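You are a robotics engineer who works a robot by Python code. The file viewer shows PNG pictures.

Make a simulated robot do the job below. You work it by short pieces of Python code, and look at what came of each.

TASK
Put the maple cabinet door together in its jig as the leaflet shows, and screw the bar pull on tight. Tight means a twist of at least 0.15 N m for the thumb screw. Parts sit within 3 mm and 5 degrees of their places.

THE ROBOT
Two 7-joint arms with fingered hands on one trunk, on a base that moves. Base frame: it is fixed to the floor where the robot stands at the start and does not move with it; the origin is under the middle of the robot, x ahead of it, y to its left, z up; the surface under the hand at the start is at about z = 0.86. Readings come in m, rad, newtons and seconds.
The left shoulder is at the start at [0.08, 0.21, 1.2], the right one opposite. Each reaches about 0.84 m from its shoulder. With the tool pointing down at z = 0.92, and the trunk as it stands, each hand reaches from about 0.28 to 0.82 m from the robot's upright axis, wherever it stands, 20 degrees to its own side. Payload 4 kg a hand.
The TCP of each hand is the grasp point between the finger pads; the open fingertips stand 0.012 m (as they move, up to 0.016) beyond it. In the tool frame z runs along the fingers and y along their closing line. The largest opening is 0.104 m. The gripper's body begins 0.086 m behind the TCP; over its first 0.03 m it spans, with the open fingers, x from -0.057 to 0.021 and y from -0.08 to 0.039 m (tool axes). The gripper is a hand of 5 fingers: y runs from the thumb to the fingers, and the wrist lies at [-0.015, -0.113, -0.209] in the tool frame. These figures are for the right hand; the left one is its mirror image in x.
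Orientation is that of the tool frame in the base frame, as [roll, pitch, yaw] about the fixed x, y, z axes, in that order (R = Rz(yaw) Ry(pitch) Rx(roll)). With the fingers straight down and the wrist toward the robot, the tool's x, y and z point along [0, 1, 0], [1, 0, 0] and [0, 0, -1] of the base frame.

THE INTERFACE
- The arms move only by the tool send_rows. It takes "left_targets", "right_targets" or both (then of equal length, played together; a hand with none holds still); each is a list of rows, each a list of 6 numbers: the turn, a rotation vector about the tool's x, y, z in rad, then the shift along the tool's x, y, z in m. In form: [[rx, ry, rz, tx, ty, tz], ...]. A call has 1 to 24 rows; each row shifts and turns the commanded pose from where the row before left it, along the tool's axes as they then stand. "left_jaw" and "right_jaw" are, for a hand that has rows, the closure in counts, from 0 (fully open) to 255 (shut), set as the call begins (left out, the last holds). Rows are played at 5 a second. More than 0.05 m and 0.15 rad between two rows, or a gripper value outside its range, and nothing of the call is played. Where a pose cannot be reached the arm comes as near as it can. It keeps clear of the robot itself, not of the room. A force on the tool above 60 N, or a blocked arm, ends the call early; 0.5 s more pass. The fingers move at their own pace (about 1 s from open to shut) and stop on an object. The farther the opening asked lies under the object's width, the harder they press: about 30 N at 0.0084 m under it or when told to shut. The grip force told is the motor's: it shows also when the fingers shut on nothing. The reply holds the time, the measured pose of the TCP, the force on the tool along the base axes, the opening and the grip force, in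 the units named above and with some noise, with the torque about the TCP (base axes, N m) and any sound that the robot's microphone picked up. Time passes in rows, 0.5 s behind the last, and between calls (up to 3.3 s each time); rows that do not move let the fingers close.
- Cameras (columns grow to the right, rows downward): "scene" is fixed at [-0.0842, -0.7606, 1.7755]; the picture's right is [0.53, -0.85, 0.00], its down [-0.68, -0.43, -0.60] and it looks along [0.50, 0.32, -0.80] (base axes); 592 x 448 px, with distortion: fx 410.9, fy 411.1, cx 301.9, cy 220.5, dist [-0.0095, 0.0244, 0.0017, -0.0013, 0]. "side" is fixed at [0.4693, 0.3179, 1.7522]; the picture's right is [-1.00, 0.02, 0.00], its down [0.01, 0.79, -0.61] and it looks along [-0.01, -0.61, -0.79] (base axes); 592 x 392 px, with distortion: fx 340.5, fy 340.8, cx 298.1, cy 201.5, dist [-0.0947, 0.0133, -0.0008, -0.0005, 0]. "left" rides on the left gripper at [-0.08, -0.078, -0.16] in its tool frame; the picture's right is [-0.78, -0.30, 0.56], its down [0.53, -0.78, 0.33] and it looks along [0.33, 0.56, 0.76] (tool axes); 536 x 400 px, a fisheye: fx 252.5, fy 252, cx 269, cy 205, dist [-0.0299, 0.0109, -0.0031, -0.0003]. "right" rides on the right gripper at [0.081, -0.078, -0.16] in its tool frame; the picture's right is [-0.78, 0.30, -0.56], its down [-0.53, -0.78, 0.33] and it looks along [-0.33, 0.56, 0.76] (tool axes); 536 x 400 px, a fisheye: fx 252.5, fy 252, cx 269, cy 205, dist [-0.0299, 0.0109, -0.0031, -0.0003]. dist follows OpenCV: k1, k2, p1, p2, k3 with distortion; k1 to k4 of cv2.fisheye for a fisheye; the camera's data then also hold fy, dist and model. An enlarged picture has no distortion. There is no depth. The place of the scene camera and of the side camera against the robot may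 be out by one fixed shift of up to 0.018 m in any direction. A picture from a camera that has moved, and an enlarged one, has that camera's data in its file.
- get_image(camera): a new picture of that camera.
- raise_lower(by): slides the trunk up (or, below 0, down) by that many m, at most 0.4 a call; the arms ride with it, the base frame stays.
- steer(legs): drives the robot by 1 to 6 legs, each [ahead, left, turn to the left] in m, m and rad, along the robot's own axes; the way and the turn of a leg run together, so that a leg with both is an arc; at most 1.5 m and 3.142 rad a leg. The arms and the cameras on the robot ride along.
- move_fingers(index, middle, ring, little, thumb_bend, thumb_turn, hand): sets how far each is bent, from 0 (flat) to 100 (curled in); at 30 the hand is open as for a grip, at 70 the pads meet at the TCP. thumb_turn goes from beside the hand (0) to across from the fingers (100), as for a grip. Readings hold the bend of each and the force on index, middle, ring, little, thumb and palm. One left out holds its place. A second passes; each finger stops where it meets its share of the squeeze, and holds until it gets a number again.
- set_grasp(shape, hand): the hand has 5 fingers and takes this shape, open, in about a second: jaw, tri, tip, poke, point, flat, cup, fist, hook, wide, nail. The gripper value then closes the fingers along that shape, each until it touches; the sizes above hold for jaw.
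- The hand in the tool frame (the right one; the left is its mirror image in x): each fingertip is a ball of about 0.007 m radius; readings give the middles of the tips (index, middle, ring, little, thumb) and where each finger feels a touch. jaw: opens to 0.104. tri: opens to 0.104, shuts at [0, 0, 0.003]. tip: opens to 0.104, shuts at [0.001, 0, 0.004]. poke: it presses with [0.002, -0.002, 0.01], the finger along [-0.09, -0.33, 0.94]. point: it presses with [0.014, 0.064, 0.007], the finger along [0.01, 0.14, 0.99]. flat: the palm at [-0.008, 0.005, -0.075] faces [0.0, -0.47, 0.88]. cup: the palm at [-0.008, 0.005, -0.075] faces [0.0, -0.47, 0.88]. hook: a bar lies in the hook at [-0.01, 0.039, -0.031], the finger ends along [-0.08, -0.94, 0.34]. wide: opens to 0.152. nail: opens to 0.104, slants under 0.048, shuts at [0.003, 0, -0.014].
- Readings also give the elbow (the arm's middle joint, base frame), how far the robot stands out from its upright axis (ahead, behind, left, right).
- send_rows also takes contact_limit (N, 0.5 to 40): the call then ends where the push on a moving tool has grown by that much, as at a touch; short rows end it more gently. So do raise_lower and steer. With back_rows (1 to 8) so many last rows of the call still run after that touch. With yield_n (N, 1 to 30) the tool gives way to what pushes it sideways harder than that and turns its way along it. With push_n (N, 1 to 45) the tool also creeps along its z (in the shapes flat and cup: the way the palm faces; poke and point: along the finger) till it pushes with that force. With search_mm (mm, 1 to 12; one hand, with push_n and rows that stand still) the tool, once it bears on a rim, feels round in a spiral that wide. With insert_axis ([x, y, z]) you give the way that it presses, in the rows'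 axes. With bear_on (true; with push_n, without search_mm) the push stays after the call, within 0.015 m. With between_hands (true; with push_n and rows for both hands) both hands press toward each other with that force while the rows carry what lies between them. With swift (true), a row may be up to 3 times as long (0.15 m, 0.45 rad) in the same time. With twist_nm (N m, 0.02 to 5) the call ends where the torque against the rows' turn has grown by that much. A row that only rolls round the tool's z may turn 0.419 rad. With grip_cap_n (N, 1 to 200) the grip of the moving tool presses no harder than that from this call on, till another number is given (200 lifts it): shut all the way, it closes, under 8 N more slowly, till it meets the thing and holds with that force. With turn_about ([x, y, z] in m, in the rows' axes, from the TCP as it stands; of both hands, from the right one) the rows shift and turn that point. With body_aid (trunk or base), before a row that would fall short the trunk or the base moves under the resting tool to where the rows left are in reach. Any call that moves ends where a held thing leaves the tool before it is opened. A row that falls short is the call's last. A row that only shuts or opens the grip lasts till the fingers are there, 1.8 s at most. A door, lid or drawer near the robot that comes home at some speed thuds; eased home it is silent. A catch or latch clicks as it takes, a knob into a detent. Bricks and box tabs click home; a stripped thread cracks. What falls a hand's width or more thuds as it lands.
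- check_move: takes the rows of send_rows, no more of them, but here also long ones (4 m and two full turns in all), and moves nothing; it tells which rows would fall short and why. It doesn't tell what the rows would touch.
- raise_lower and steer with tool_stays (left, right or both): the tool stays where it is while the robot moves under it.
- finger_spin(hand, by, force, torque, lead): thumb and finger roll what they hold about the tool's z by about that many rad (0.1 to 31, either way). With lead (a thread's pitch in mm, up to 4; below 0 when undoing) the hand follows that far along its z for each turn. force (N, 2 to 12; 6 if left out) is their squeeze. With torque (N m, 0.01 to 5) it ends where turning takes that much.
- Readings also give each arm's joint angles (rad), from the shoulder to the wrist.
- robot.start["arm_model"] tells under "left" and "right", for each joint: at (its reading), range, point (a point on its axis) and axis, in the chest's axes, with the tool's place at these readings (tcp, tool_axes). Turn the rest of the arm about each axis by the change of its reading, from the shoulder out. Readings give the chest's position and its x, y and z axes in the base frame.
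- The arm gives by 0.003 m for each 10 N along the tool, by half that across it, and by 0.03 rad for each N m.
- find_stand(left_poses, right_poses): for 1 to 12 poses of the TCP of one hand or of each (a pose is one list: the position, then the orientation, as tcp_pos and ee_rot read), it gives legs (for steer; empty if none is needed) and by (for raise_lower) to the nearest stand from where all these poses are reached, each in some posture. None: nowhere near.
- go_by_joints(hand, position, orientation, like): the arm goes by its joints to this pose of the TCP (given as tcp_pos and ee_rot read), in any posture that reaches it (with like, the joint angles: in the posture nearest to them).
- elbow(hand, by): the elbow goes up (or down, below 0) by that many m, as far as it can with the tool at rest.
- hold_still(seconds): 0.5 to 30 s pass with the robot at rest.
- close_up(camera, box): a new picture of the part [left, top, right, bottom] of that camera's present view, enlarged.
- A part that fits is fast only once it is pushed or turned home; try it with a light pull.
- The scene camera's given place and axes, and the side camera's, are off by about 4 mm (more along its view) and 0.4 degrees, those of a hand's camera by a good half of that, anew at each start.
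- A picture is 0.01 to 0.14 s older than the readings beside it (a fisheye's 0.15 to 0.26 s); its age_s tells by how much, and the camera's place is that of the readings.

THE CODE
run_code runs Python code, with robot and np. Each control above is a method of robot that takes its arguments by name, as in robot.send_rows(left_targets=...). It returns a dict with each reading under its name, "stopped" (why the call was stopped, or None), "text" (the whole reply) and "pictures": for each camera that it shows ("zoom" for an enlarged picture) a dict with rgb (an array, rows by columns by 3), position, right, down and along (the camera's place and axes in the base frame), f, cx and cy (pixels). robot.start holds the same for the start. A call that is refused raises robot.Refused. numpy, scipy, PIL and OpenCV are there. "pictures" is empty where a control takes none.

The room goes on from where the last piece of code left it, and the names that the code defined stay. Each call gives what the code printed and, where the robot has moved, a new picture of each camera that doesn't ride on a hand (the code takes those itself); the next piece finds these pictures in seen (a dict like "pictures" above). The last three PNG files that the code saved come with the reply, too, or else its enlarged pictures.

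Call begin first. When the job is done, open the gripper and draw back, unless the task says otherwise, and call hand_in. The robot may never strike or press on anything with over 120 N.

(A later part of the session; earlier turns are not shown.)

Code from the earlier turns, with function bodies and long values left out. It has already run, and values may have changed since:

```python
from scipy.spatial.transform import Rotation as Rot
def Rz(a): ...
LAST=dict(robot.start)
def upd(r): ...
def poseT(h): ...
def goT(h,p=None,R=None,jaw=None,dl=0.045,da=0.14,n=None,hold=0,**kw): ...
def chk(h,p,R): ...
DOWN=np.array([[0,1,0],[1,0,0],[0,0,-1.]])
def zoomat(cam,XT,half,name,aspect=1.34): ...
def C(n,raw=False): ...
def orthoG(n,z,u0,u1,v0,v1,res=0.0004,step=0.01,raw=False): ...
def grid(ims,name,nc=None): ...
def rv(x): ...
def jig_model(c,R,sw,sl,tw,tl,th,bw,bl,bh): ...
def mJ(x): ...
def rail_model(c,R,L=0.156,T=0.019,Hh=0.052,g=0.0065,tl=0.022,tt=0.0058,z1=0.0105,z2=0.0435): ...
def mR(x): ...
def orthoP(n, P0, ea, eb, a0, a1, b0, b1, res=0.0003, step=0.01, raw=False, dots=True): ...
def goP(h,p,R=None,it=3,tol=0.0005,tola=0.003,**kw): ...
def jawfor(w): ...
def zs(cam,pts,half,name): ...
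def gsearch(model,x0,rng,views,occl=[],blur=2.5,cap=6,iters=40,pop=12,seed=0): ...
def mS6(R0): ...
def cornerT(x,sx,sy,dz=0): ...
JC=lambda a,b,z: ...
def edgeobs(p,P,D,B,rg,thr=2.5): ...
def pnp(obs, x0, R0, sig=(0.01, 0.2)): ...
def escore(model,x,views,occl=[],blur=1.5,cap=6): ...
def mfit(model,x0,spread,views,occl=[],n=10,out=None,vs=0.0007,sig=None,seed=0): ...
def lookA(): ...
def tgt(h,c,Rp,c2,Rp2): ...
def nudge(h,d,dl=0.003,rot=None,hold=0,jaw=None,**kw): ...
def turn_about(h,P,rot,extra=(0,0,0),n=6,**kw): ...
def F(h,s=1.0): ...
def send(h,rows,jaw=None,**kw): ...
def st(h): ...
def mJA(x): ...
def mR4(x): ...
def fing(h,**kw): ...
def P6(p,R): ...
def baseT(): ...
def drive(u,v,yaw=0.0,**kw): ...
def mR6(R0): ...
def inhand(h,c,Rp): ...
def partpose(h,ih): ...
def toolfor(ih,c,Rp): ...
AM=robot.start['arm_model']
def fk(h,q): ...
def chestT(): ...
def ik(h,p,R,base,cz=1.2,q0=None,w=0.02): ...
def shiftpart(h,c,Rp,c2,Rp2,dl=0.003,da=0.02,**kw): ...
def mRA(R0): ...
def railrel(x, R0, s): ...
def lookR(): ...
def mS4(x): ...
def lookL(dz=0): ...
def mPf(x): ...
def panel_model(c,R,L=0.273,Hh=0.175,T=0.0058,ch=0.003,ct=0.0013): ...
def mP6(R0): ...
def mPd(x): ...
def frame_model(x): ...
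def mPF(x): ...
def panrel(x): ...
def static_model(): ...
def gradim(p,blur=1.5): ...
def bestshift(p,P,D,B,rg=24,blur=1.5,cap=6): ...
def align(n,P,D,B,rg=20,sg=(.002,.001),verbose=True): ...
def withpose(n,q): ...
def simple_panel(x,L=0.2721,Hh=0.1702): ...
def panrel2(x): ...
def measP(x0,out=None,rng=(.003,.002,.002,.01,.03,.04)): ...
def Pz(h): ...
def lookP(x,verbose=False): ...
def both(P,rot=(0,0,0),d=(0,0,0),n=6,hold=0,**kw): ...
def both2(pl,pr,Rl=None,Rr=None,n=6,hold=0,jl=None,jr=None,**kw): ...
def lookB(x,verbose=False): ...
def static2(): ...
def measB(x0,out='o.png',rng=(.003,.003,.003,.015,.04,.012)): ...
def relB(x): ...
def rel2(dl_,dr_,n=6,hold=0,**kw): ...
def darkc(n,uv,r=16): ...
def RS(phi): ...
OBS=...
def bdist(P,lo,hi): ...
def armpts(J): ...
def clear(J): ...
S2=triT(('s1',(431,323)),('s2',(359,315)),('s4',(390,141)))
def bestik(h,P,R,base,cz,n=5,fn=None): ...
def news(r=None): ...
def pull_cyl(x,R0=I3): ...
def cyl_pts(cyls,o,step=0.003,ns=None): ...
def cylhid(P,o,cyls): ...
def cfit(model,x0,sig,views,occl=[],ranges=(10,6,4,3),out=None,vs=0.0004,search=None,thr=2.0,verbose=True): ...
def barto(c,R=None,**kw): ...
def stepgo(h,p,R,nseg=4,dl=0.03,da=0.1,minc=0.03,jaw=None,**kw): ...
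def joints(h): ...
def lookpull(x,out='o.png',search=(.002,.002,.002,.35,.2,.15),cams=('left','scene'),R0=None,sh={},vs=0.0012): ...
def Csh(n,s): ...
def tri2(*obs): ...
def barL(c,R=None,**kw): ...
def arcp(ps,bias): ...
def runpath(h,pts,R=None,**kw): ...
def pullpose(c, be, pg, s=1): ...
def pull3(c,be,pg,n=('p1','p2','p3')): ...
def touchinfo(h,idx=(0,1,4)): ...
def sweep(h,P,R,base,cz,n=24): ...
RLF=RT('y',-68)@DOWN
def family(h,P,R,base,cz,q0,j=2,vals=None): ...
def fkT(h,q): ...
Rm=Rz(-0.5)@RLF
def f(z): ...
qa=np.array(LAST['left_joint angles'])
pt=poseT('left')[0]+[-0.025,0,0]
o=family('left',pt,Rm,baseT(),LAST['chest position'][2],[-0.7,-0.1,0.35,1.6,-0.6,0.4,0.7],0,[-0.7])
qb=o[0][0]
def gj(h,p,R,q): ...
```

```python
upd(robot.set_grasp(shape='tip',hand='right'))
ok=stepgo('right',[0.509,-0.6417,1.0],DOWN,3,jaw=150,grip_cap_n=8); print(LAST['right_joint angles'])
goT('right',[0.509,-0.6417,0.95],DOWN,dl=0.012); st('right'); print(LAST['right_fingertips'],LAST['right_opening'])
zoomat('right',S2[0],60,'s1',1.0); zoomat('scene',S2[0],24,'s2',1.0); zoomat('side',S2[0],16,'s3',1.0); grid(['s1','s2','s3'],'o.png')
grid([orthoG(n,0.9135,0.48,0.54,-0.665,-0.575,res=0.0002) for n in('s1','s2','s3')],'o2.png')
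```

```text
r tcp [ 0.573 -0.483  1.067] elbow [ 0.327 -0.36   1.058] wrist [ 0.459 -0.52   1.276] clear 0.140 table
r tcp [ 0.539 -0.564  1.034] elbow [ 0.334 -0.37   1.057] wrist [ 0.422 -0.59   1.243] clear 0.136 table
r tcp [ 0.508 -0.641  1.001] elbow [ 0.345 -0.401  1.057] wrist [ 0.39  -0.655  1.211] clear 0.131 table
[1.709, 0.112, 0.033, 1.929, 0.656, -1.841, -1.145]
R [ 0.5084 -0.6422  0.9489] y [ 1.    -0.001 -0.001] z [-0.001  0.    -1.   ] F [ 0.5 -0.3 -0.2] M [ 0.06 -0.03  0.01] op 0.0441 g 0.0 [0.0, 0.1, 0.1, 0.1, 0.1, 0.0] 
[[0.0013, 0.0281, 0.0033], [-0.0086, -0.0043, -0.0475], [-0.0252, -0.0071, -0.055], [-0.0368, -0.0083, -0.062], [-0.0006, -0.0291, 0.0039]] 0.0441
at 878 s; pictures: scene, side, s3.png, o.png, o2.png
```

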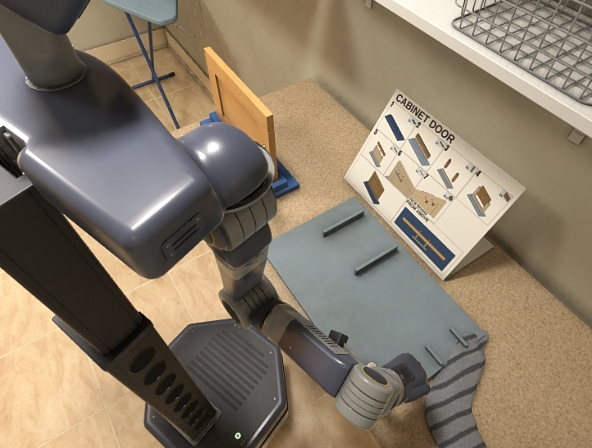

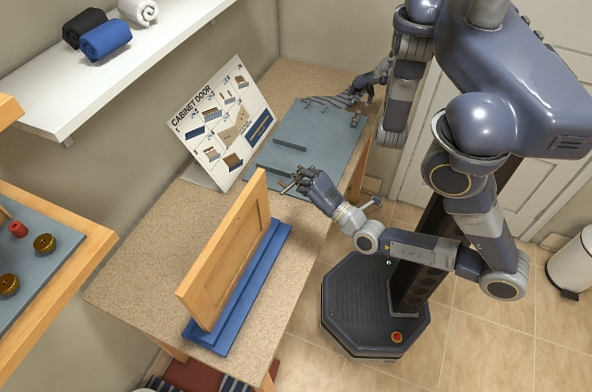

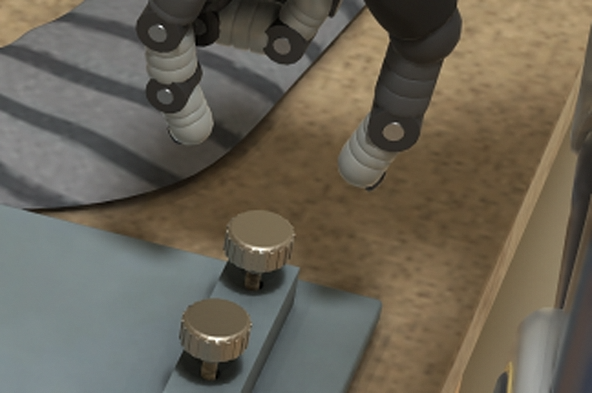

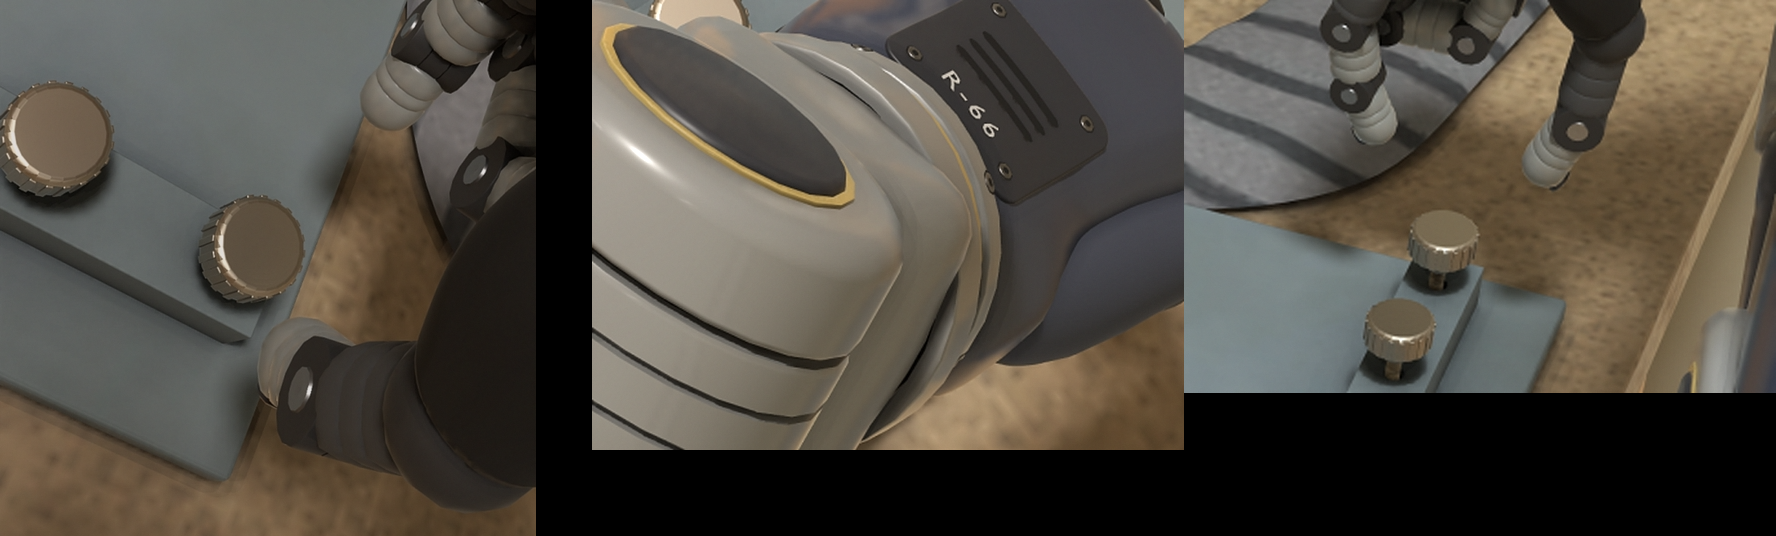

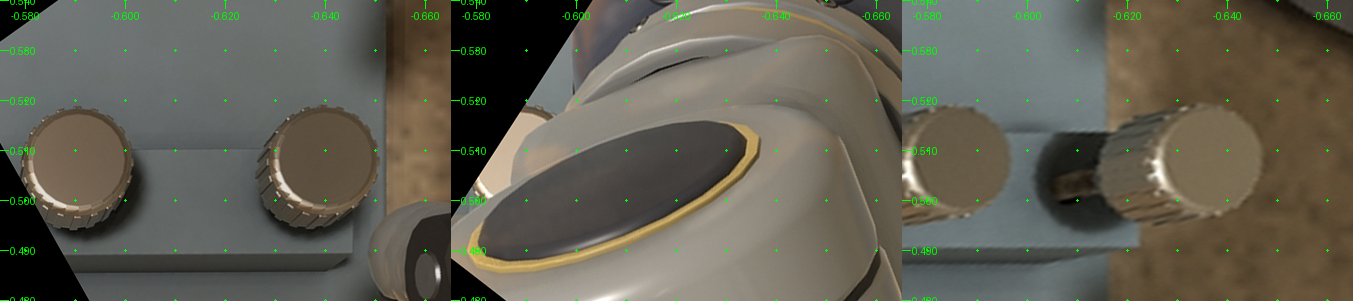

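```python
goP('right',[0.509,-0.641,0.9092],DOWN,dl=0.006,contact_limit=2,it=2,tol=0.0007); st('right')
send('right',[[0.]*6]*6,255,grip_cap_n=6); st('right'); touchinfo('right',(0,4))
zoomat('right',S2[0],50,'s0',1.0); zoomat('side',S2[0],14,'s3',1.0)
t0=LAST['time']; r=upd(robot.finger_spin(hand='right',by=2.0,force=6)); news(r); print(LAST['time']-t0); st('right'); print(LAST['right_fingertips'])
zoomat('right',S2[0],50,'s1',1.0); zoomat('side',S2[0],14,'s4',1.0); grid(['s0','s3','s1','s4'],'o.png')
```

```text
R [ 0.5098 -0.6423  0.9072] y [ 1.     0.    -0.004] z [-0.004  0.002 -1.   ] F [-0.1 -0.5 -0.7] M [0.03 0.01 0.03] op 0.0441 g 0.1 [0.0, 0.0, 0.0, 0.1, 0.0, 0.0] 
R [ 0.5097 -0.6426  0.9072] y [ 1.     0.    -0.004] z [-0.004  0.002 -1.   ] F [-0.2 -0.1  0. ] M [-0.01 -0.    0.02] op 0.0173 g 6.2 [5.1, 0.0, 0.0, 0.1, 5.0, 0.0] 
0: tip [-0.4 15.4  4. ] d [ 0.6 -5.2  0.2] ang 2 | 4: tip [  0.3 -17.1   3.8] d [-0.6  5.  -0.5] ang -6 [5.1, 0.0, 0.0, 0.1, 5.0, 0.0]
  >> fingers rolled: 2.007
  >> strokes: 3
6.899999999999977
R [ 0.5092 -0.6415  0.9083] y [ 1.     0.    -0.004] z [-0.004  0.002 -1.   ] F [-0.6 -0.6  0. ] M [-0.04 -0.01 -0.01] op 0.0246 g 0.1 [0.0, 0.0, 0.0, 0.1, 0.0, 0.0] 
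[[0.0057, 0.0189, 0.0037], [-0.0084, -0.004, -0.0489], [-0.0236, -0.0066, -0.0579], [-0.0353, -0.0071, -0.0636], [-0.0065, -0.0194, 0.0032]]
at 891 s; pictures: scene, side, s1.png, s4.png, o.png
```

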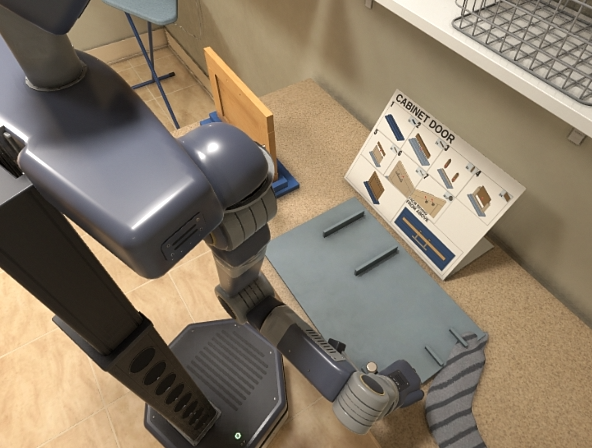

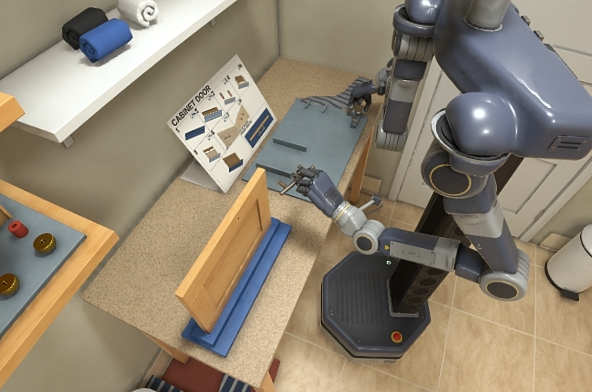

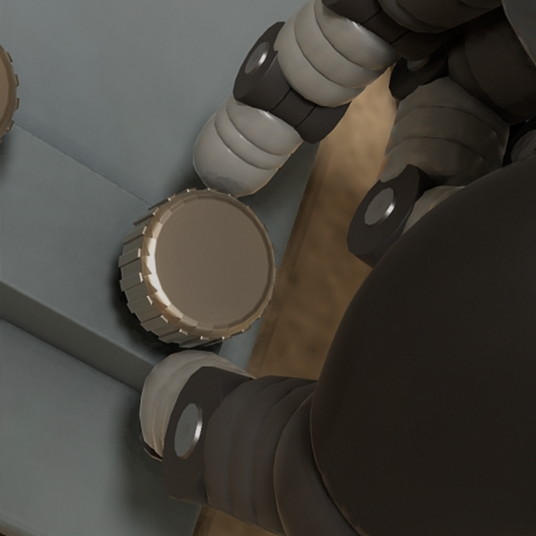

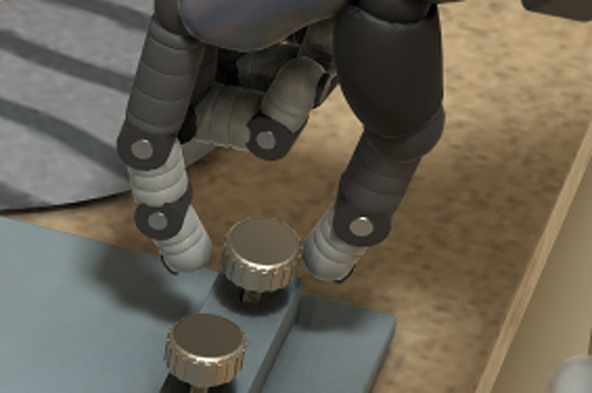

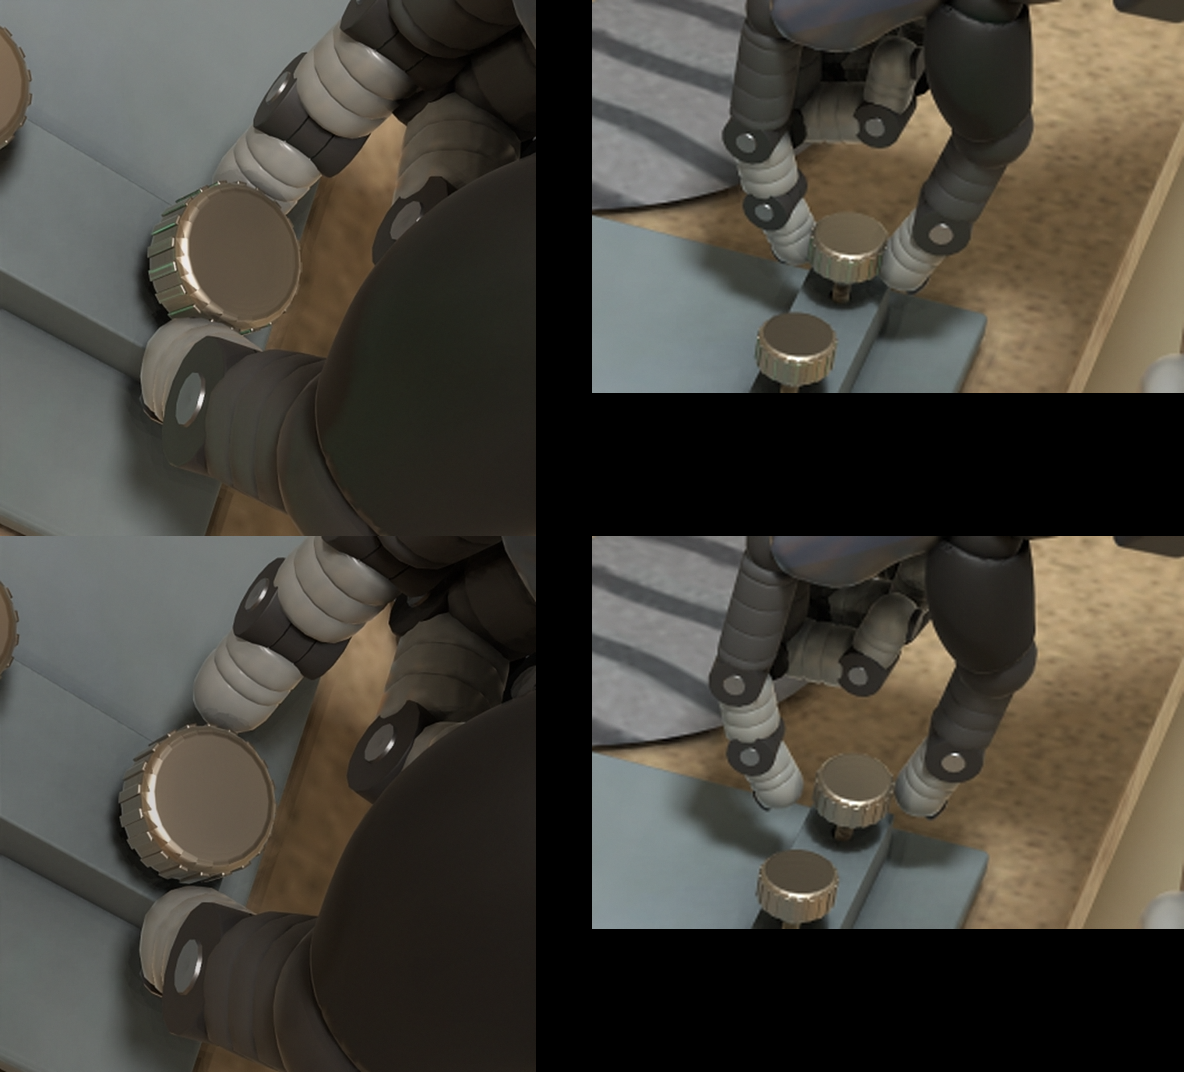

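```python
F('right',0.5); st('right'); st('left'); print(LAST['right_fingertips'], LAST['right_bend'], baseT())
print(LAST['text'])
q=zoomat('right',(0.509,-0.641,0.905),50,'r1')
q=zoomat('scene',(0.509,-0.62,0.90),50,'s1')
C('side')
```

```text
R [ 0.5092 -0.6415  0.9083] y [ 1.     0.    -0.004] z [-0.004  0.002 -1.   ] F [ 0.3  0.6 -0.1] M [0.01 0.02 0.01] op 0.0254 g 0.1 [0.0, 0.1, 0.0, 0.0, 0.0, 0.1] 
L [ 0.5275 -0.0741  1.0806] y [ 0.36  -0.108  0.927] z [ 0.885 -0.274 -0.376] F [-0.6 -0.3 -1.2] M [-0.    0.03 -0.01] op 0.0078 g 8.2 [4.2, 3.5, 0.1, 0.0, 9.0, 0.0] 
[[-0.0008, 0.0218, 0.0038], [-0.0083, -0.0039, -0.0473], [-0.0242, -0.0073, -0.0562], [-0.0361, -0.0078, -0.0627], [-0.0001, -0.0214, 0.0025]] [59.0, 93.0, 95.0, 96.0, 60.0, 100.0] [ 0.1968 -0.2184  0.3499]
time: 891.5
left_tcp_pos: [0.4498, -0.2854, 1.0806]
left_ee_rot: [1.956, 0.003, 0.846]
left_ft_force: [-0.7, 0.0, -1.2]
left_mean force: [-0.28, 0.23, -1.74]
left_torque: [0.01, 0.03, -0.01]
left_opening: 0.0078
left_grasp_force: 8.2
left_shape: fingers
left_bend: [68.0, 70.0, 100.0, 100.0, 65.0, 100.0]
left_finger forces: [4.2, 3.5, 0.1, 0.0, 9.0, 0.0]
left_fingertips: [[-0.009, 0.0085, 0.0041], [0.0089, 0.0078, 0.0027], [0.0249, -0.0053, -0.0655], [0.0353, -0.009, -0.0682], [-0.0002, -0.0128, 0.0018]]
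left_touch: [[-0.0095, 0.003, 0.0032], [0.0092, 0.0033, 0.0028], -, -, [0.0005, -0.0083, 0.0022]]
left_joint angles: [-0.497, -0.616, 0.068, 1.885, -0.339, 0.602, 0.379]
left_elbow: [0.025, 0.0237, 1.1231]
right_tcp_pos: [0.1987, -0.7945, 0.9083]
right_ee_rot: [-3.138, -0.002, 1.145]
right_ft_force: [0.5, 0.4, -0.1]
right_mean force: [-0.12, 0.0, -0.08]
right_torque: [0.02, 0.01, 0.01]
right_opening: 0.0254
right_grasp_force: 0.1
right_shape: tip
right_bend: [59.0, 93.0, 95.0, 96.0, 60.0, 100.0]
right_finger forces: [0.0, 0.1, 0.0, 0.0, 0.0, 0.1]
right_fingertips: [[-0.0008, 0.0218, 0.0038], [-0.0083, -0.0039, -0.0473], [-0.0242, -0.0073, -0.0562], [-0.0361, -0.0078, -0.0627], [-0.0001, -0.0214, 0.0025]]
right_joint angles: [1.684, -0.003, 0.052, 1.712, 0.63, -1.573, -1.34]
right_elbow: [0.1601, -0.475, 1.0569]
trunk travel left (down, up): [-0.732, 0.108]
robot x, y, heading: [0.089, -0.2802, -0.076]
stands out: [0.381, 0.27, 0.363, 0.571]
chest position: [0.0914, -0.2812, 1.3565]
chest axes: [[0.9972, -0.075, -0.0006], [0.075, 0.9972, 0.0005], [0.0005, -0.0005, 1.0]]
stops so far: 1
Traceback (most recent call last):
  File "code182", line 6, in <module>
    C('side')
    ~^^^^^^^^
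  File "code18", line 4, in C
    p=IM[n] if raw else Z[n]
                        ~^^^
KeyError: 'side'
at 891 s; pictures: scene, side, r1.png, s1.png
```

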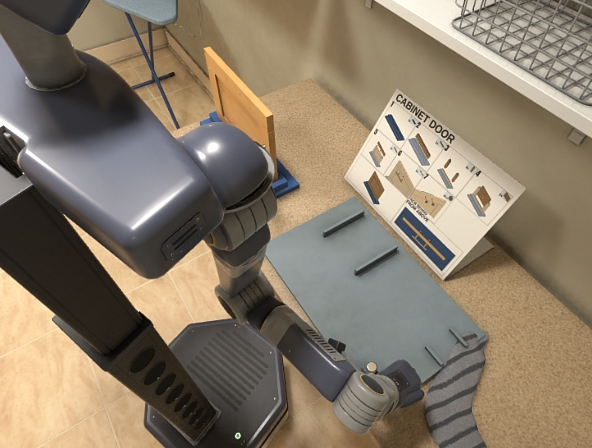

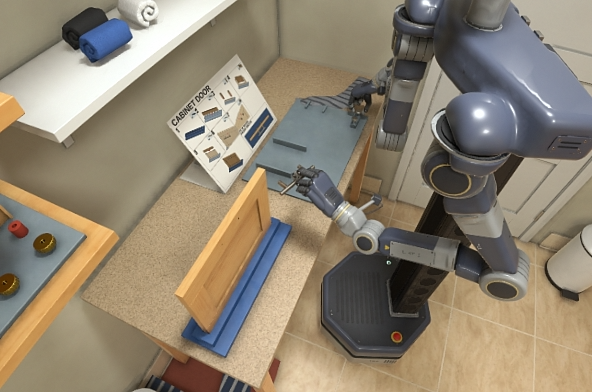

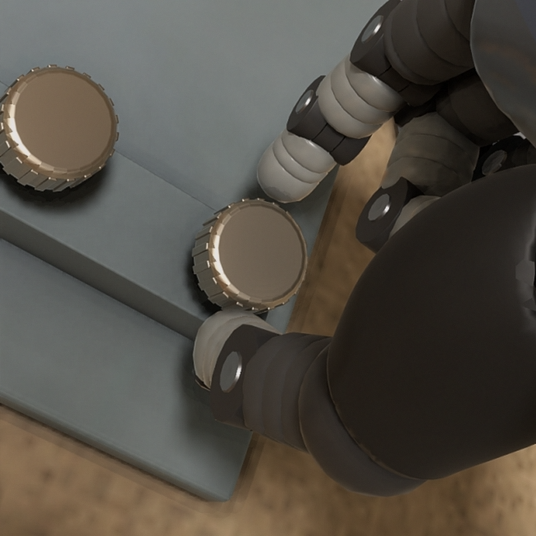

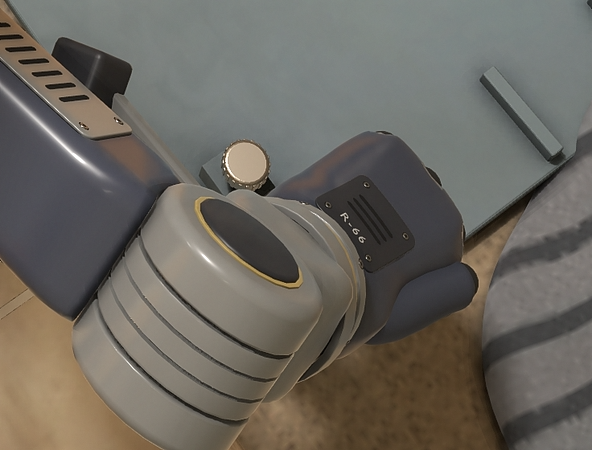

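```python
r=send('right',[[0.]*6]*6,jaw=255,grip_cap_n=8); st('right'); touchinfo('right',(0,4))
r=send('right',[[0.]*6]*4); st('right'); touchinfo('right',(0,4)); print(LAST['right_bend'],LAST['right_fingertips'])
q=zoomat('right',(0.509,-0.641,0.905),50,'r1')
```

```text
R [ 0.5093 -0.6417  0.9081] y [ 1.     0.    -0.004] z [-0.004  0.002 -1.   ] F [-0.3 -0.8 -0.1] M [ 0.02 -0.    0.01] op 0.0152 g 7.9 [8.0, 0.0, 0.0, 0.0, 7.5, 0.0] 
0: tip [ 0.  14.4  4.5] d [ 0.6 -6.  -0.5] ang -5 | 4: tip [  0.6 -17.2   3.3] d [ 0.7  5.8 -0.7] ang -7 [8.0, 0.0, 0.0, 0.0, 7.5, 0.0]
R [ 0.5093 -0.6417  0.9081] y [ 1.     0.    -0.004] z [-0.004  0.002 -1.   ] F [ 1.3 -0.7  0.6] M [0. 0. 0.] op 0.0147 g 8.2 [8.0, 0.1, 0.1, 0.0, 7.5, 0.1] 
0: tip [ 0.  14.4  4.5] d [ 0.6 -5.  -0.3] ang -3 | 4: tip [  0.6 -17.2   3.3] d [ 0.7  5.9 -0.4] ang -4 [8.0, 0.1, 0.1, 0.0, 7.5, 0.1]
[64.0, 100.0, 100.0, 100.0, 63.0, 100.0] [[0.0, 0.0144, 0.0045], [-0.0081, -0.0022, -0.0598], [-0.025, -0.0044, -0.0652], [-0.0372, -0.0062, -0.0702], [0.0006, -0.0172, 0.0033]]
at 894 s; pictures: scene, side, r1.png
```

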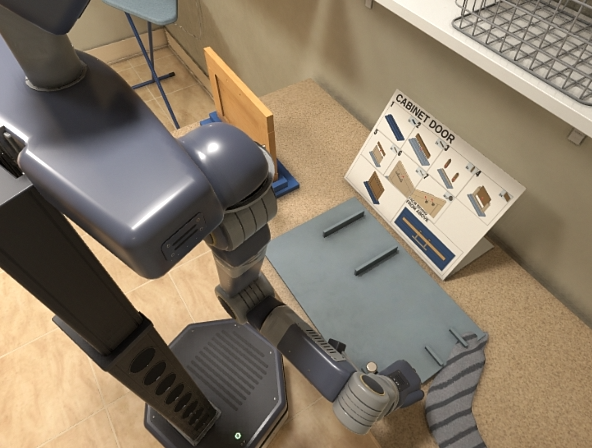

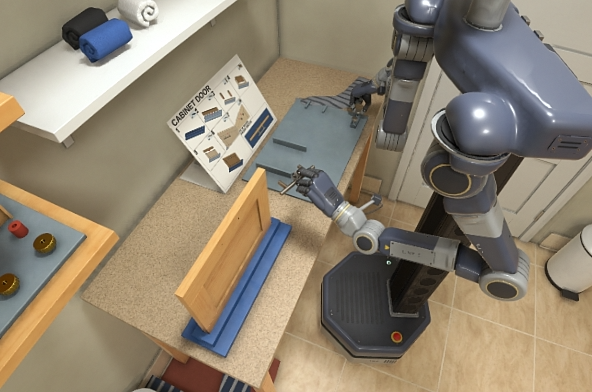

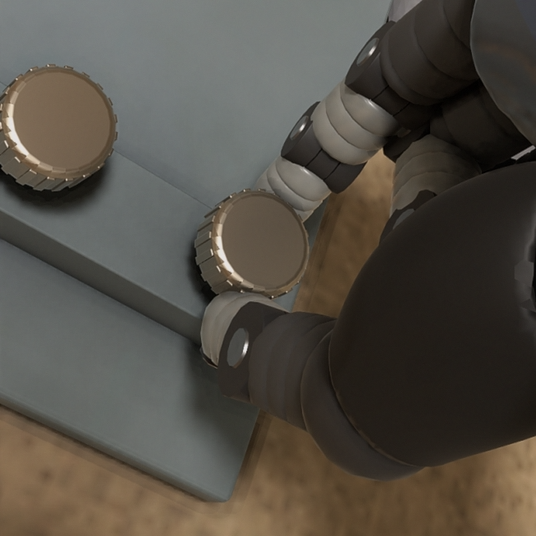

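```python
fing('right',little=100); touchinfo('right',(0,4))
q=zoomat('right',(0.509,-0.641,0.905),50,'r0')
p,R=poseT('right')
r=goT('right',p+[0,0,0.012],R,dl=0.004); st('right'); touchinfo('right',(0,4))
q=zoomat('right',(0.509,-0.641,0.905),50,'r1')
r=goT('right',p+[0,0,0.045],R,dl=0.008); st('right'); touchinfo('right',(0,4))
q=zoomat('right',poseT('right')[0]-[0,0,0.012],50,'r2')
```

```text
[64.0, 100.0, 100.0, 100.0, 63.0, 100.0] [[0.0, 0.0144, 0.0045], [-0.0081, -0.0022, -0.0598], [-0.0247, -0.004, -0.0648], [-0.0363, -0.0071, -0.0686], [0.0006, -0.0172, 0.0033]] [8.0, 0.1, 0.0, 0.0, 7.6, 0.0] 0.0154 7.6
0: tip [ 0.  14.4  4.5] d [ 1.5 -6.   0.6] ang 6 | 4: tip [  0.6 -17.2   3.3] d [-0.1  6.4  0.1] ang 1 [8.0, 0.1, 0.0, 0.0, 7.6, 0.0]
R [ 0.508  -0.6424  0.9189] y [ 1.     0.    -0.004] z [-0.004  0.002 -1.   ] F [-0.6 -0.1 -1.3] M [-0.04 -0.02 -0.03] op 0.0153 g 7.6 [7.6, 0.0, 0.0, 0.0, 7.5, 0.1] 
0: tip [ 0.  14.4  4.5] d [ 1.3 -5.3 -1. ] ang -11 | 4: tip [  0.6 -17.2   3.3] d [ 0.3  6.1 -0.5] ang -5 [7.6, 0.0, 0.0, 0.0, 7.5, 0.1]
R [ 0.5111 -0.6413  0.9529] y [ 1.     0.    -0.004] z [-0.004  0.002 -1.   ] F [ 0.2  0.3 -0.4] M [-0.04  0.02  0.01] op 0.0153 g 7.4 [7.6, 0.0, 0.0, 0.0, 7.5, 0.1] 
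0: tip [ 0.  14.4  4.5] d [ 1.2 -5.9 -0.5] ang -5 | 4: tip [  0.6 -17.2   3.3] d [ 0.3  6.6 -0.4] ang -3 [7.6, 0.0, 0.0, 0.0, 7.5, 0.1]
at 898 s; pictures: scene, side, r0.png, r1.png, r2.png
```

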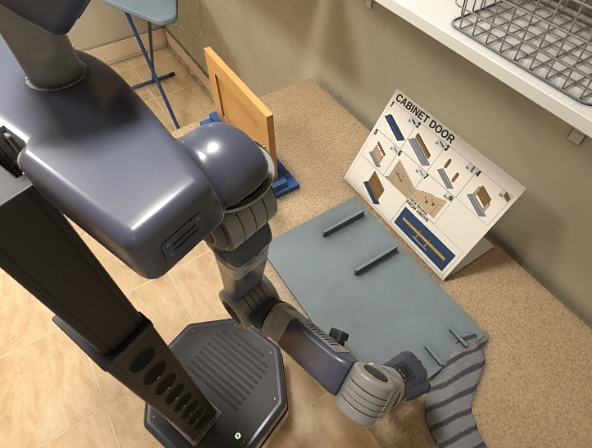

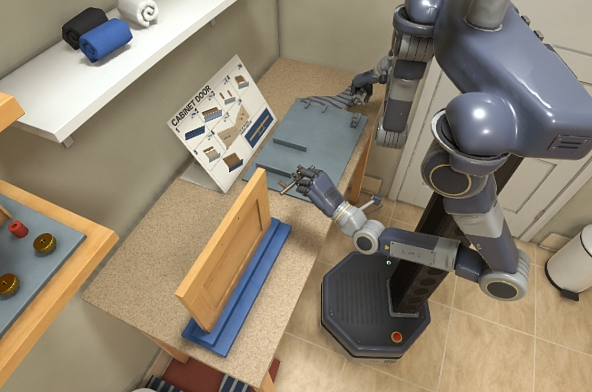

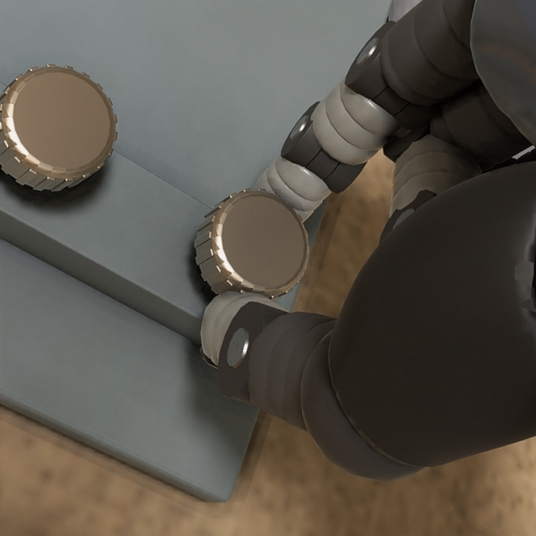

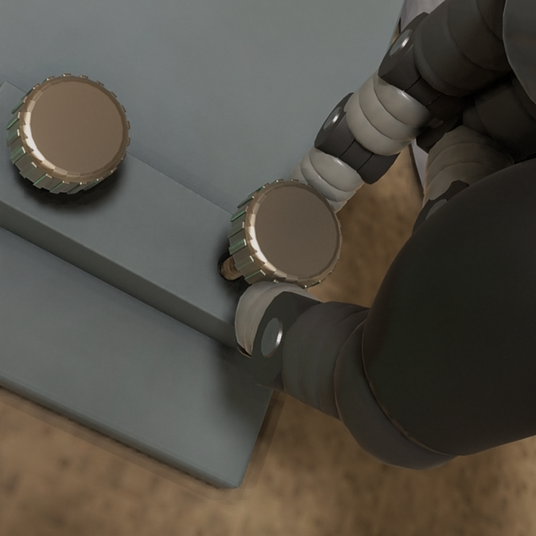

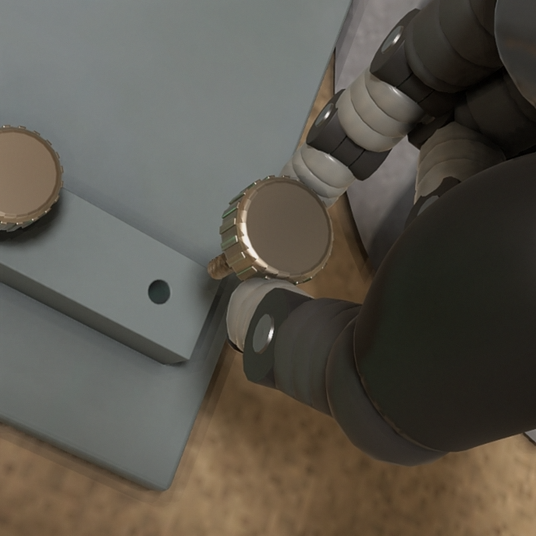

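```python
print(OBS)
print(np.array(AM['right']['range']))
```

```text
{'door': ([0.596, -0.023, 0.86], [0.615, 0.336, 1.1414]), 'shelf': ([0.78, -1.2, 1.385], [1.04, 0.27, 1.6]), 'wall': ([1.04, -2, 0], [2, 2, 3]), 'table': ([0.43, -1.2, 0.8], [1.0, 0.41, 0.875]), 'wsh': ([0.67, 0.32, 1.23], [1.04, 1.2, 1.9]), 'leaf0': ([np.float64(0.8), -0.52, 0.86], [1.03, -0.097, np.float64(0.9053333333333333)]), 'brk0': ([np.float64(0.82), 0.135, np.float64(1.3575)], [1.04, 0.168, 1.41]), 'leaf1': ([np.float64(0.8263333333333334), -0.52, 0.86], [1.03, -0.097, np.float64(0.9486666666666667)]), 'brk1': ([np.float64(0.855), 0.135, np.float64(1.33)], [1.04, 0.168, 1.41]), 'leaf2': ([np.float64(0.8526666666666667), -0.52, 0.86], [1.03, -0.097, np.float64(0.992)]), 'brk2': ([np.float64(0.8899999999999999), 0.135, np.float64(1.3025)], [1.04, 0.168, 1.41]), 'leaf3': ([np.float64(0.879), -0.52, 0.86], [1.03, -0.097, np.float64(1.0353333333333334)]), 'brk3': ([np.float64(0.9249999999999999), 0.135, np.float64(1.275)], [1.04, 0.168, 1.41]), 'leaf4': ([np.float64(0.9053333333333333), -0.52, 0.86], [1.03, -0.097, np.float64(1.0786666666666667)]), 'brk4': ([np.float64(0.96), 0.135, np.float64(1.2475)], [1.04, 0.168, 1.41]), 'leaf5': ([np.float64(0.9316666666666666), -0.52, 0.86], [1.03, -0.097, np.float64(1.1219999999999999)]), 'brk5': ([np.float64(0.9949999999999999), 0.135, np.float64(1.22)], [1.04, 0.168, 1.41])}
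[[-1.8675  1.8675]
 [-1.1519  2.1642]
 [-2.5656  2.5656]
 [ 0.0349  2.5656]
 [-2.8623  2.8623]
 [-2.0071  2.0071]
 [-3.002   3.002 ]]
at 898 s; pictures: none, as the robot has not moved
```

```python
BW=np.array([0.26,-0.07,0.7]); cz=1.358
def show(h,p,R,b,cz,q0=None):
    q,e,m,J=ik(h,p,R,b,cz,q0=q0); c=clear(J)
    print(np.round(p,3),'q',q.round(2),'e %.3f m %.2f'%(e,m),'elb',J[3].round(3),'wr',J[5].round(3),'cl %.3f %s'%c); return q
for phi in (10,20,30,40):
    print(phi)
    for p in [(0.67,0.12,1.1165),(0.627,0.12,1.1165),(0.67,0.196,1.1165),(0.627,0.196,1.1165)]:
        q,e,m,J=bestik('right',np.array(p),RS(phi),BW,cz); print('  ',p,q.round(2),'e %.3f m %.2f'%(e,m),'elb',J[3].round(3),'wr',J[5].round(3),'cl %.3f %s'%clear(J))
```

```text
10
   (0.67, 0.12, 1.1165) [ 0.75  0.84 -1.12  0.91  2.19 -1.73 -0.03] e 0.000 m 0.27 elb [ 0.67  -0.208  1.153] wr [0.879 0.006 1.121] cl 0.049 leaf4
   (0.627, 0.12, 1.1165) [ 0.85  0.75 -1.2   1.12  2.15 -1.64  0.04] e 0.000 m 0.36 elb [ 0.647 -0.228  1.135] wr [0.836 0.006 1.121] cl 0.074 leaf4
   (0.67, 0.196, 1.1165) [ 0.43  0.88 -0.85  0.67  2.07 -1.71 -0.06] e 0.000 m 0.29 elb [ 0.673 -0.134  1.159] wr [0.879 0.082 1.121] cl 0.053 door
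   (0.627, 0.196, 1.1165) [ 0.51  0.78 -0.93  0.91  2.07 -1.61  0.03] e 0.000 m 0.40 elb [ 0.654 -0.157  1.137] wr [0.836 0.082 1.121] cl 0.051 door
20
   (0.67, 0.12, 1.1165) [ 0.78  0.89 -1.19  0.96  2.16 -1.7   0.13] e 0.000 m 0.31 elb [ 0.68  -0.216  1.165] wr [0.879 0.008 1.141] cl 0.058 leaf5
   (0.627, 0.12, 1.1165) [ 0.87  0.81 -1.26  1.17  2.12 -1.61  0.2 ] e 0.000 m 0.39 elb [ 0.659 -0.235  1.147] wr [0.836 0.008 1.141] cl 0.081 leaf4
   (0.67, 0.196, 1.1165) [ 0.47  0.92 -0.95  0.73  2.06 -1.68  0.11] e 0.000 m 0.33 elb [ 0.683 -0.142  1.168] wr [0.879 0.084 1.141] cl 0.064 door
   (0.627, 0.196, 1.1165) [ 0.55  0.82 -1.02  0.96  2.04 -1.58  0.21] e 0.000 m 0.43 elb [ 0.667 -0.164  1.148] wr [0.836 0.084 1.141] cl 0.060 door
30
   (0.67, 0.12, 1.1165) [ 0.79  0.95 -1.26  0.99  2.14 -1.68  0.28] e 0.000 m 0.33 elb [ 0.691 -0.22   1.18 ] wr [0.879 0.014 1.16 ] cl 0.065 leaf5
   (0.627, 0.12, 1.1165) [ 0.88  0.87 -1.32  1.2   2.1  -1.6   0.37] e 0.000 m 0.41 elb [ 0.673 -0.238  1.163] wr [0.836 0.014 1.16 ] cl 0.091 leaf4
   (0.67, 0.196, 1.1165) [ 0.49  0.97 -1.04  0.76  2.05 -1.67  0.28] e 0.000 m 0.34 elb [ 0.693 -0.145  1.181] wr [0.879 0.09  1.16 ] cl 0.075 door
   (0.627, 0.196, 1.1165) [ 0.57  0.88 -1.1   0.99  2.03 -1.57  0.38] e 0.000 m 0.44 elb [ 0.68  -0.167  1.162] wr [0.836 0.09  1.16 ] cl 0.069 door
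40
   (0.67, 0.12, 1.1165) [ 0.78  1.01 -1.32  1.01  2.13 -1.68  0.44] e 0.000 m 0.33 elb [ 0.703 -0.219  1.197] wr [0.879 0.023 1.178] cl 0.075 leaf5
   (0.627, 0.12, 1.1165) [ 0.87  0.95 -1.37  1.22  2.1  -1.59  0.53] e 0.000 m 0.41 elb [ 0.688 -0.238  1.181] wr [0.836 0.023 1.178] cl 0.100 leaf5
   (0.67, 0.196, 1.1165) [ 0.49  1.03 -1.12  0.77  2.05 -1.67  0.43] e 0.000 m 0.34 elb [ 0.704 -0.144  1.197] wr [0.879 0.099 1.178] cl 0.062 brk4
   (0.627, 0.196, 1.1165) [ 0.56  0.95 -1.18  1.    2.03 -1.57  0.54] e 0.000 m 0.44 elb [ 0.694 -0.165  1.179] wr [0.836 0.099 1.178] cl 0.079 door
at 898 s; pictures: none, as the robot has not moved
```

```python
p,R=poseT('right')
stepgo('right',p+[0,0.02,0.09],R,nseg=2); st('right'); touchinfo('right',(0,4))
b=baseT()
r=upd(robot.steer(legs=[[0.,0.,float(0.7-b[2])]])); news(r); print(baseT()); st('left'); st('right')
```

```text
r tcp [ 0.512 -0.629  0.998] elbow [ 0.343 -0.389  1.057] wrist [ 0.393 -0.644  1.208] clear 0.131 table
r tcp [ 0.509 -0.624  1.044] elbow [ 0.35  -0.412  1.058] wrist [ 0.389 -0.637  1.254] clear 0.129 table
R [ 0.5091 -0.6238  1.0443] y [ 1.    -0.002 -0.004] z [-0.004  0.    -1.   ] F [ 0.  -0.5 -0.4] M [ 0.01 -0.    0.01] op 0.0153 g 7.4 [7.6, 0.1, 0.0, 0.0, 7.4, 0.1] 
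0: tip [ 0.  14.4  4.5] d [ 0.9 -5.5  0. ] ang 0 | 4: tip [  0.6 -17.2   3.3] d [ 0.9  5.9 -0.5] ang -5 [7.6, 0.1, 0.0, 0.0, 7.4, 0.1]
[ 0.198  -0.2152  0.7089]
L [0.4566 0.0297 1.0806] y [0.375 0.023 0.927] z [ 0.925  0.049 -0.376] F [-0.2  0.6 -1.2] M [0.04 0.04 0.  ] op 0.0078 g 8.8 [4.3, 3.6, 0.1, 0.0, 8.9, 0.0] 
R [ 0.6291 -0.4912  1.0437] y [ 0.939  0.345 -0.003] z [-0.003  0.    -1.   ] F [-0.2 -0.3  0.5] M [-0.03  0.03  0.01] op 0.0153 g 7.8 [7.7, 0.0, 0.0, 0.0, 7.4, 0.0]
at 901 s; pictures: scene, side
```

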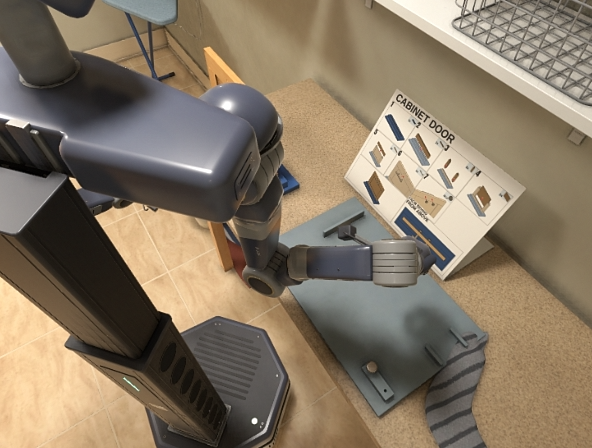

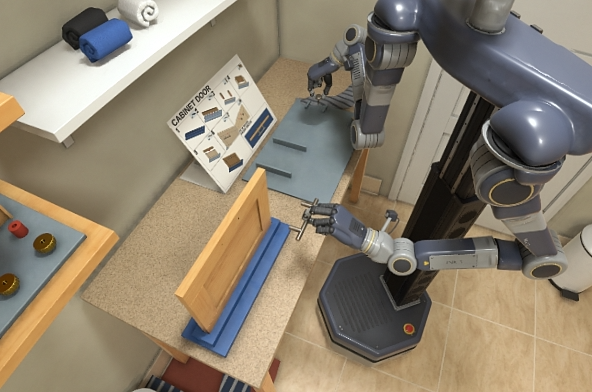

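```python
b=baseT(); d=np.array([0.26-b[0],-0.07-b[1],0]); print(d, clear(joints('right')+d), clear(joints('left')+d), poseT('left')[0]+d)
drive(0.26,-0.07,b[2]); st('left'); st('right')
for h in('left','right'):
    J=joints(h); print(h,J[3].round(3),J[5].round(3),clear(J),LAST[h+'_joint angles'])
```

```text
[0.062  0.1452 0.    ] (np.float64(0.11274486836304748), 'table') (np.float64(0.18475503288343803), 'table') [0.5186 0.1749 1.0806]
base [ 0.2584 -0.0726  0.7029]
L [0.5187 0.179  1.0797] y [0.376 0.028 0.926] z [ 0.925  0.049 -0.377] F [-0.1  0.5 -1. ] M [-0.01  0.   -0.05] op 0.0078 g 8.4 [4.5, 3.6, 0.0, 0.1, 8.9, 0.1] 
R [ 0.6892 -0.3417  1.0446] y [ 0.938  0.346 -0.005] z [-0.003 -0.005 -1.   ] F [ 0.4  0.1 -0.9] M [-0.04  0.02  0.03] op 0.0153 g 7.7 [7.8, 0.0, 0.0, 0.0, 7.5, 0.0] 
left [-0.006  0.098  1.124] [0.276 0.176 1.055] (np.float64(0.18688991491461016), 'table') [-0.494, -0.623, 0.065, 1.89, -0.339, 0.606, 0.375]
right [ 0.47  -0.203  1.058] [ 0.583 -0.401  1.254] (np.float64(0.11340100428646044), 'table') [1.656, 0.157, 0.087, 2.056, 0.684, -1.981, -1.037]
at 902 s; pictures: scene, side
```

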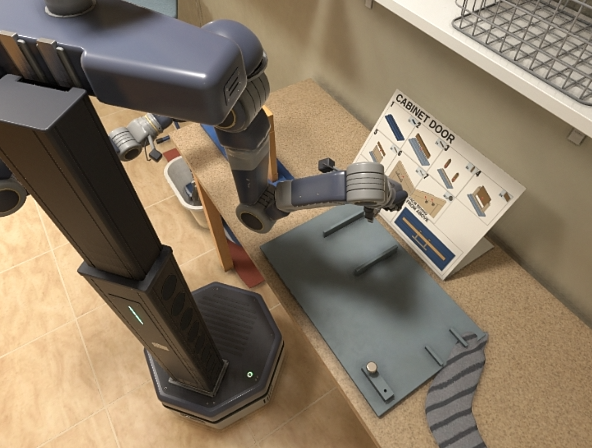

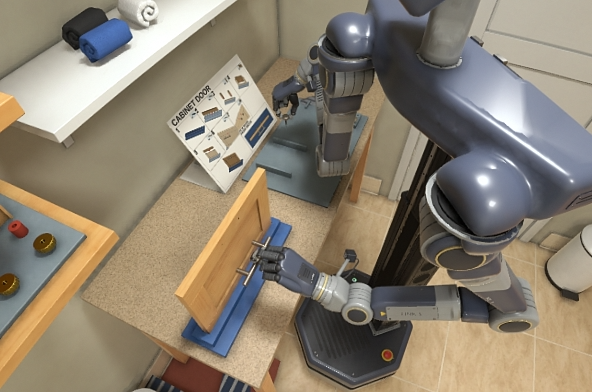

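```python
b=baseT(); cz=LAST['chest position'][2]; print(b,cz)
def simpath(h,wps,n=6,q0=None):
    p0,R0=poseT(h); q=np.array(LAST[h+'_joint angles']) if q0 is None else q0
    for p,R in wps:
        w=Rot.from_matrix(R@R0.T).as_rotvec()
        for k in range(1,n+1):
            q=show(h,p0+(np.array(p)-p0)*k/n,rv(w*k/n)@R0,baseT(),LAST['chest position'][2],q0=q)
        p0,R0=np.array(p),R; print()
    return q
simpath('right',[((0.64,-0.17,1.15),RS(35)),((0.68,0.0,1.15),RS(30)),((0.68,0.12,1.12),RS(30))],n=6)
print(chk('right',(0.64,-0.17,1.15),RS(35))['text'])
```

```text
[ 0.2584 -0.0726  0.7029] 1.3571
[ 0.681 -0.313  1.062] q [ 1.87  0.21 -0.39  2.05  0.64 -2.01 -0.78] e 0.345 m 0.00 elb [ 0.464 -0.226  1.061] wr [ 0.632 -0.37   1.264] cl 0.116 table
[ 0.673 -0.284  1.08 ] q [ 1.87  0.83 -1.05  1.69  1.19 -2.01 -0.15] e 0.679 m 0.00 elb [ 0.521 -0.386  1.149] wr [ 0.779 -0.339  1.296] cl 0.039 shelf
[ 0.665 -0.256  1.097] q [ 1.87  1.02 -1.26  1.62  1.54 -2.01 -0.  ] e 0.440 m 0.00 elb [ 0.534 -0.421  1.196] wr [ 0.803 -0.327  1.293] cl 0.042 shelf
[ 0.656 -0.227  1.115] q [ 1.87  1.09 -1.39  1.56  1.8  -2.01  0.06] e 0.166 m 0.00 elb [ 0.539 -0.432  1.216] wr [ 0.813 -0.324  1.273] cl 0.062 shelf
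[ 0.648 -0.199  1.132] q [ 1.75  1.51 -1.93  1.49  2.39 -1.7  -0.13] e 0.000 m 0.11 elb [ 0.585 -0.451  1.348] wr [ 0.828 -0.309  1.243] cl 0.055 shelf
[ 0.64 -0.17  1.15] q [ 1.62  1.39 -1.93  1.39  2.49 -1.86 -0.04] e 0.000 m 0.15 elb [ 0.617 -0.428  1.312] wr [ 0.849 -0.272  1.203] cl 0.065 leaf5

[ 0.647 -0.142  1.15 ] q [ 1.57  1.33 -1.86  1.38  2.47 -1.85  0.03] e 0.000 m 0.16 elb [ 0.627 -0.417  1.291] wr [ 0.856 -0.244  1.201] cl 0.060 leaf5
[ 0.653 -0.113  1.15 ] q [ 1.51  1.26 -1.78  1.36  2.44 -1.83  0.1 ] e 0.000 m 0.17 elb [ 0.637 -0.402  1.271] wr [ 0.863 -0.216  1.2  ] cl 0.054 leaf5
[ 0.66  -0.085  1.15 ] q [ 1.44  1.2  -1.7   1.33  2.4  -1.82  0.16] e 0.000 m 0.18 elb [ 0.647 -0.384  1.253] wr [ 0.869 -0.189  1.198] cl 0.049 leaf5
[ 0.667 -0.057  1.15 ] q [ 1.36  1.15 -1.63  1.3   2.37 -1.81  0.2 ] e 0.000 m 0.20 elb [ 0.658 -0.364  1.237] wr [ 0.876 -0.161  1.197] cl 0.043 leaf5
[ 0.673 -0.028  1.15 ] q [ 1.27  1.11 -1.56  1.25  2.34 -1.8   0.23] e 0.000 m 0.21 elb [ 0.668 -0.342  1.225] wr [ 0.883 -0.133  1.195] cl 0.038 leaf5
[0.68 0.   1.15] q [ 1.17  1.08 -1.49  1.2   2.31 -1.79  0.25] e 0.000 m 0.22 elb [ 0.678 -0.318  1.215] wr [ 0.889 -0.106  1.194] cl 0.033 leaf5

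[0.68  0.02  1.145] q [ 1.11  1.05 -1.45  1.17  2.29 -1.77  0.26] e 0.000 m 0.24 elb [ 0.682 -0.303  1.208] wr [ 0.889 -0.086  1.189] cl 0.030 leaf5
[0.68 0.04 1.14] q [ 1.05  1.03 -1.41  1.13  2.26 -1.75  0.27] e 0.000 m 0.25 elb [ 0.686 -0.286  1.201] wr [ 0.889 -0.066  1.184] cl 0.031 leaf5
[0.68  0.06  1.135] q [ 0.98  1.01 -1.37  1.09  2.23 -1.74  0.28] e 0.000 m 0.27 elb [ 0.689 -0.269  1.196] wr [ 0.889 -0.046  1.179] cl 0.037 leaf5
[0.68 0.08 1.13] q [ 0.91  1.   -1.33  1.05  2.21 -1.73  0.28] e 0.000 m 0.28 elb [ 0.692 -0.252  1.191] wr [ 0.889 -0.026  1.174] cl 0.046 leaf5
[0.68  0.1   1.125] q [ 0.84  0.98 -1.28  1.    2.18 -1.71  0.28] e 0.000 m 0.29 elb [ 0.694 -0.234  1.188] wr [ 0.889 -0.006  1.169] cl 0.051 leaf5
[0.68 0.12 1.12] q [ 0.76  0.97 -1.24  0.94  2.15 -1.71  0.27] e 0.000 m 0.30 elb [ 0.695 -0.214  1.185] wr [0.889 0.014 1.164] cl 0.061 leaf5

right hand would fall short: row 1, 2, 3, 4, 5, 6, 7, 8, 9, 10, 11, 12 (row 1: joint 1, 6 at its end (1 is at the shoulder); short by 0.009 m and 0.07 rad; another posture of the arm reaches the last pose; with body_aid the robot looks for a place from which the rows are in reach)
right fingertips at the last pose, as now bent (base frame): [[0.511, -0.412, 1.141], [0.561, -0.454, 1.144], [0.562, -0.467, 1.131], [0.562, -0.476, 1.123], [0.501, -0.435, 1.159]]
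at 902 s; pictures: scene, side
```

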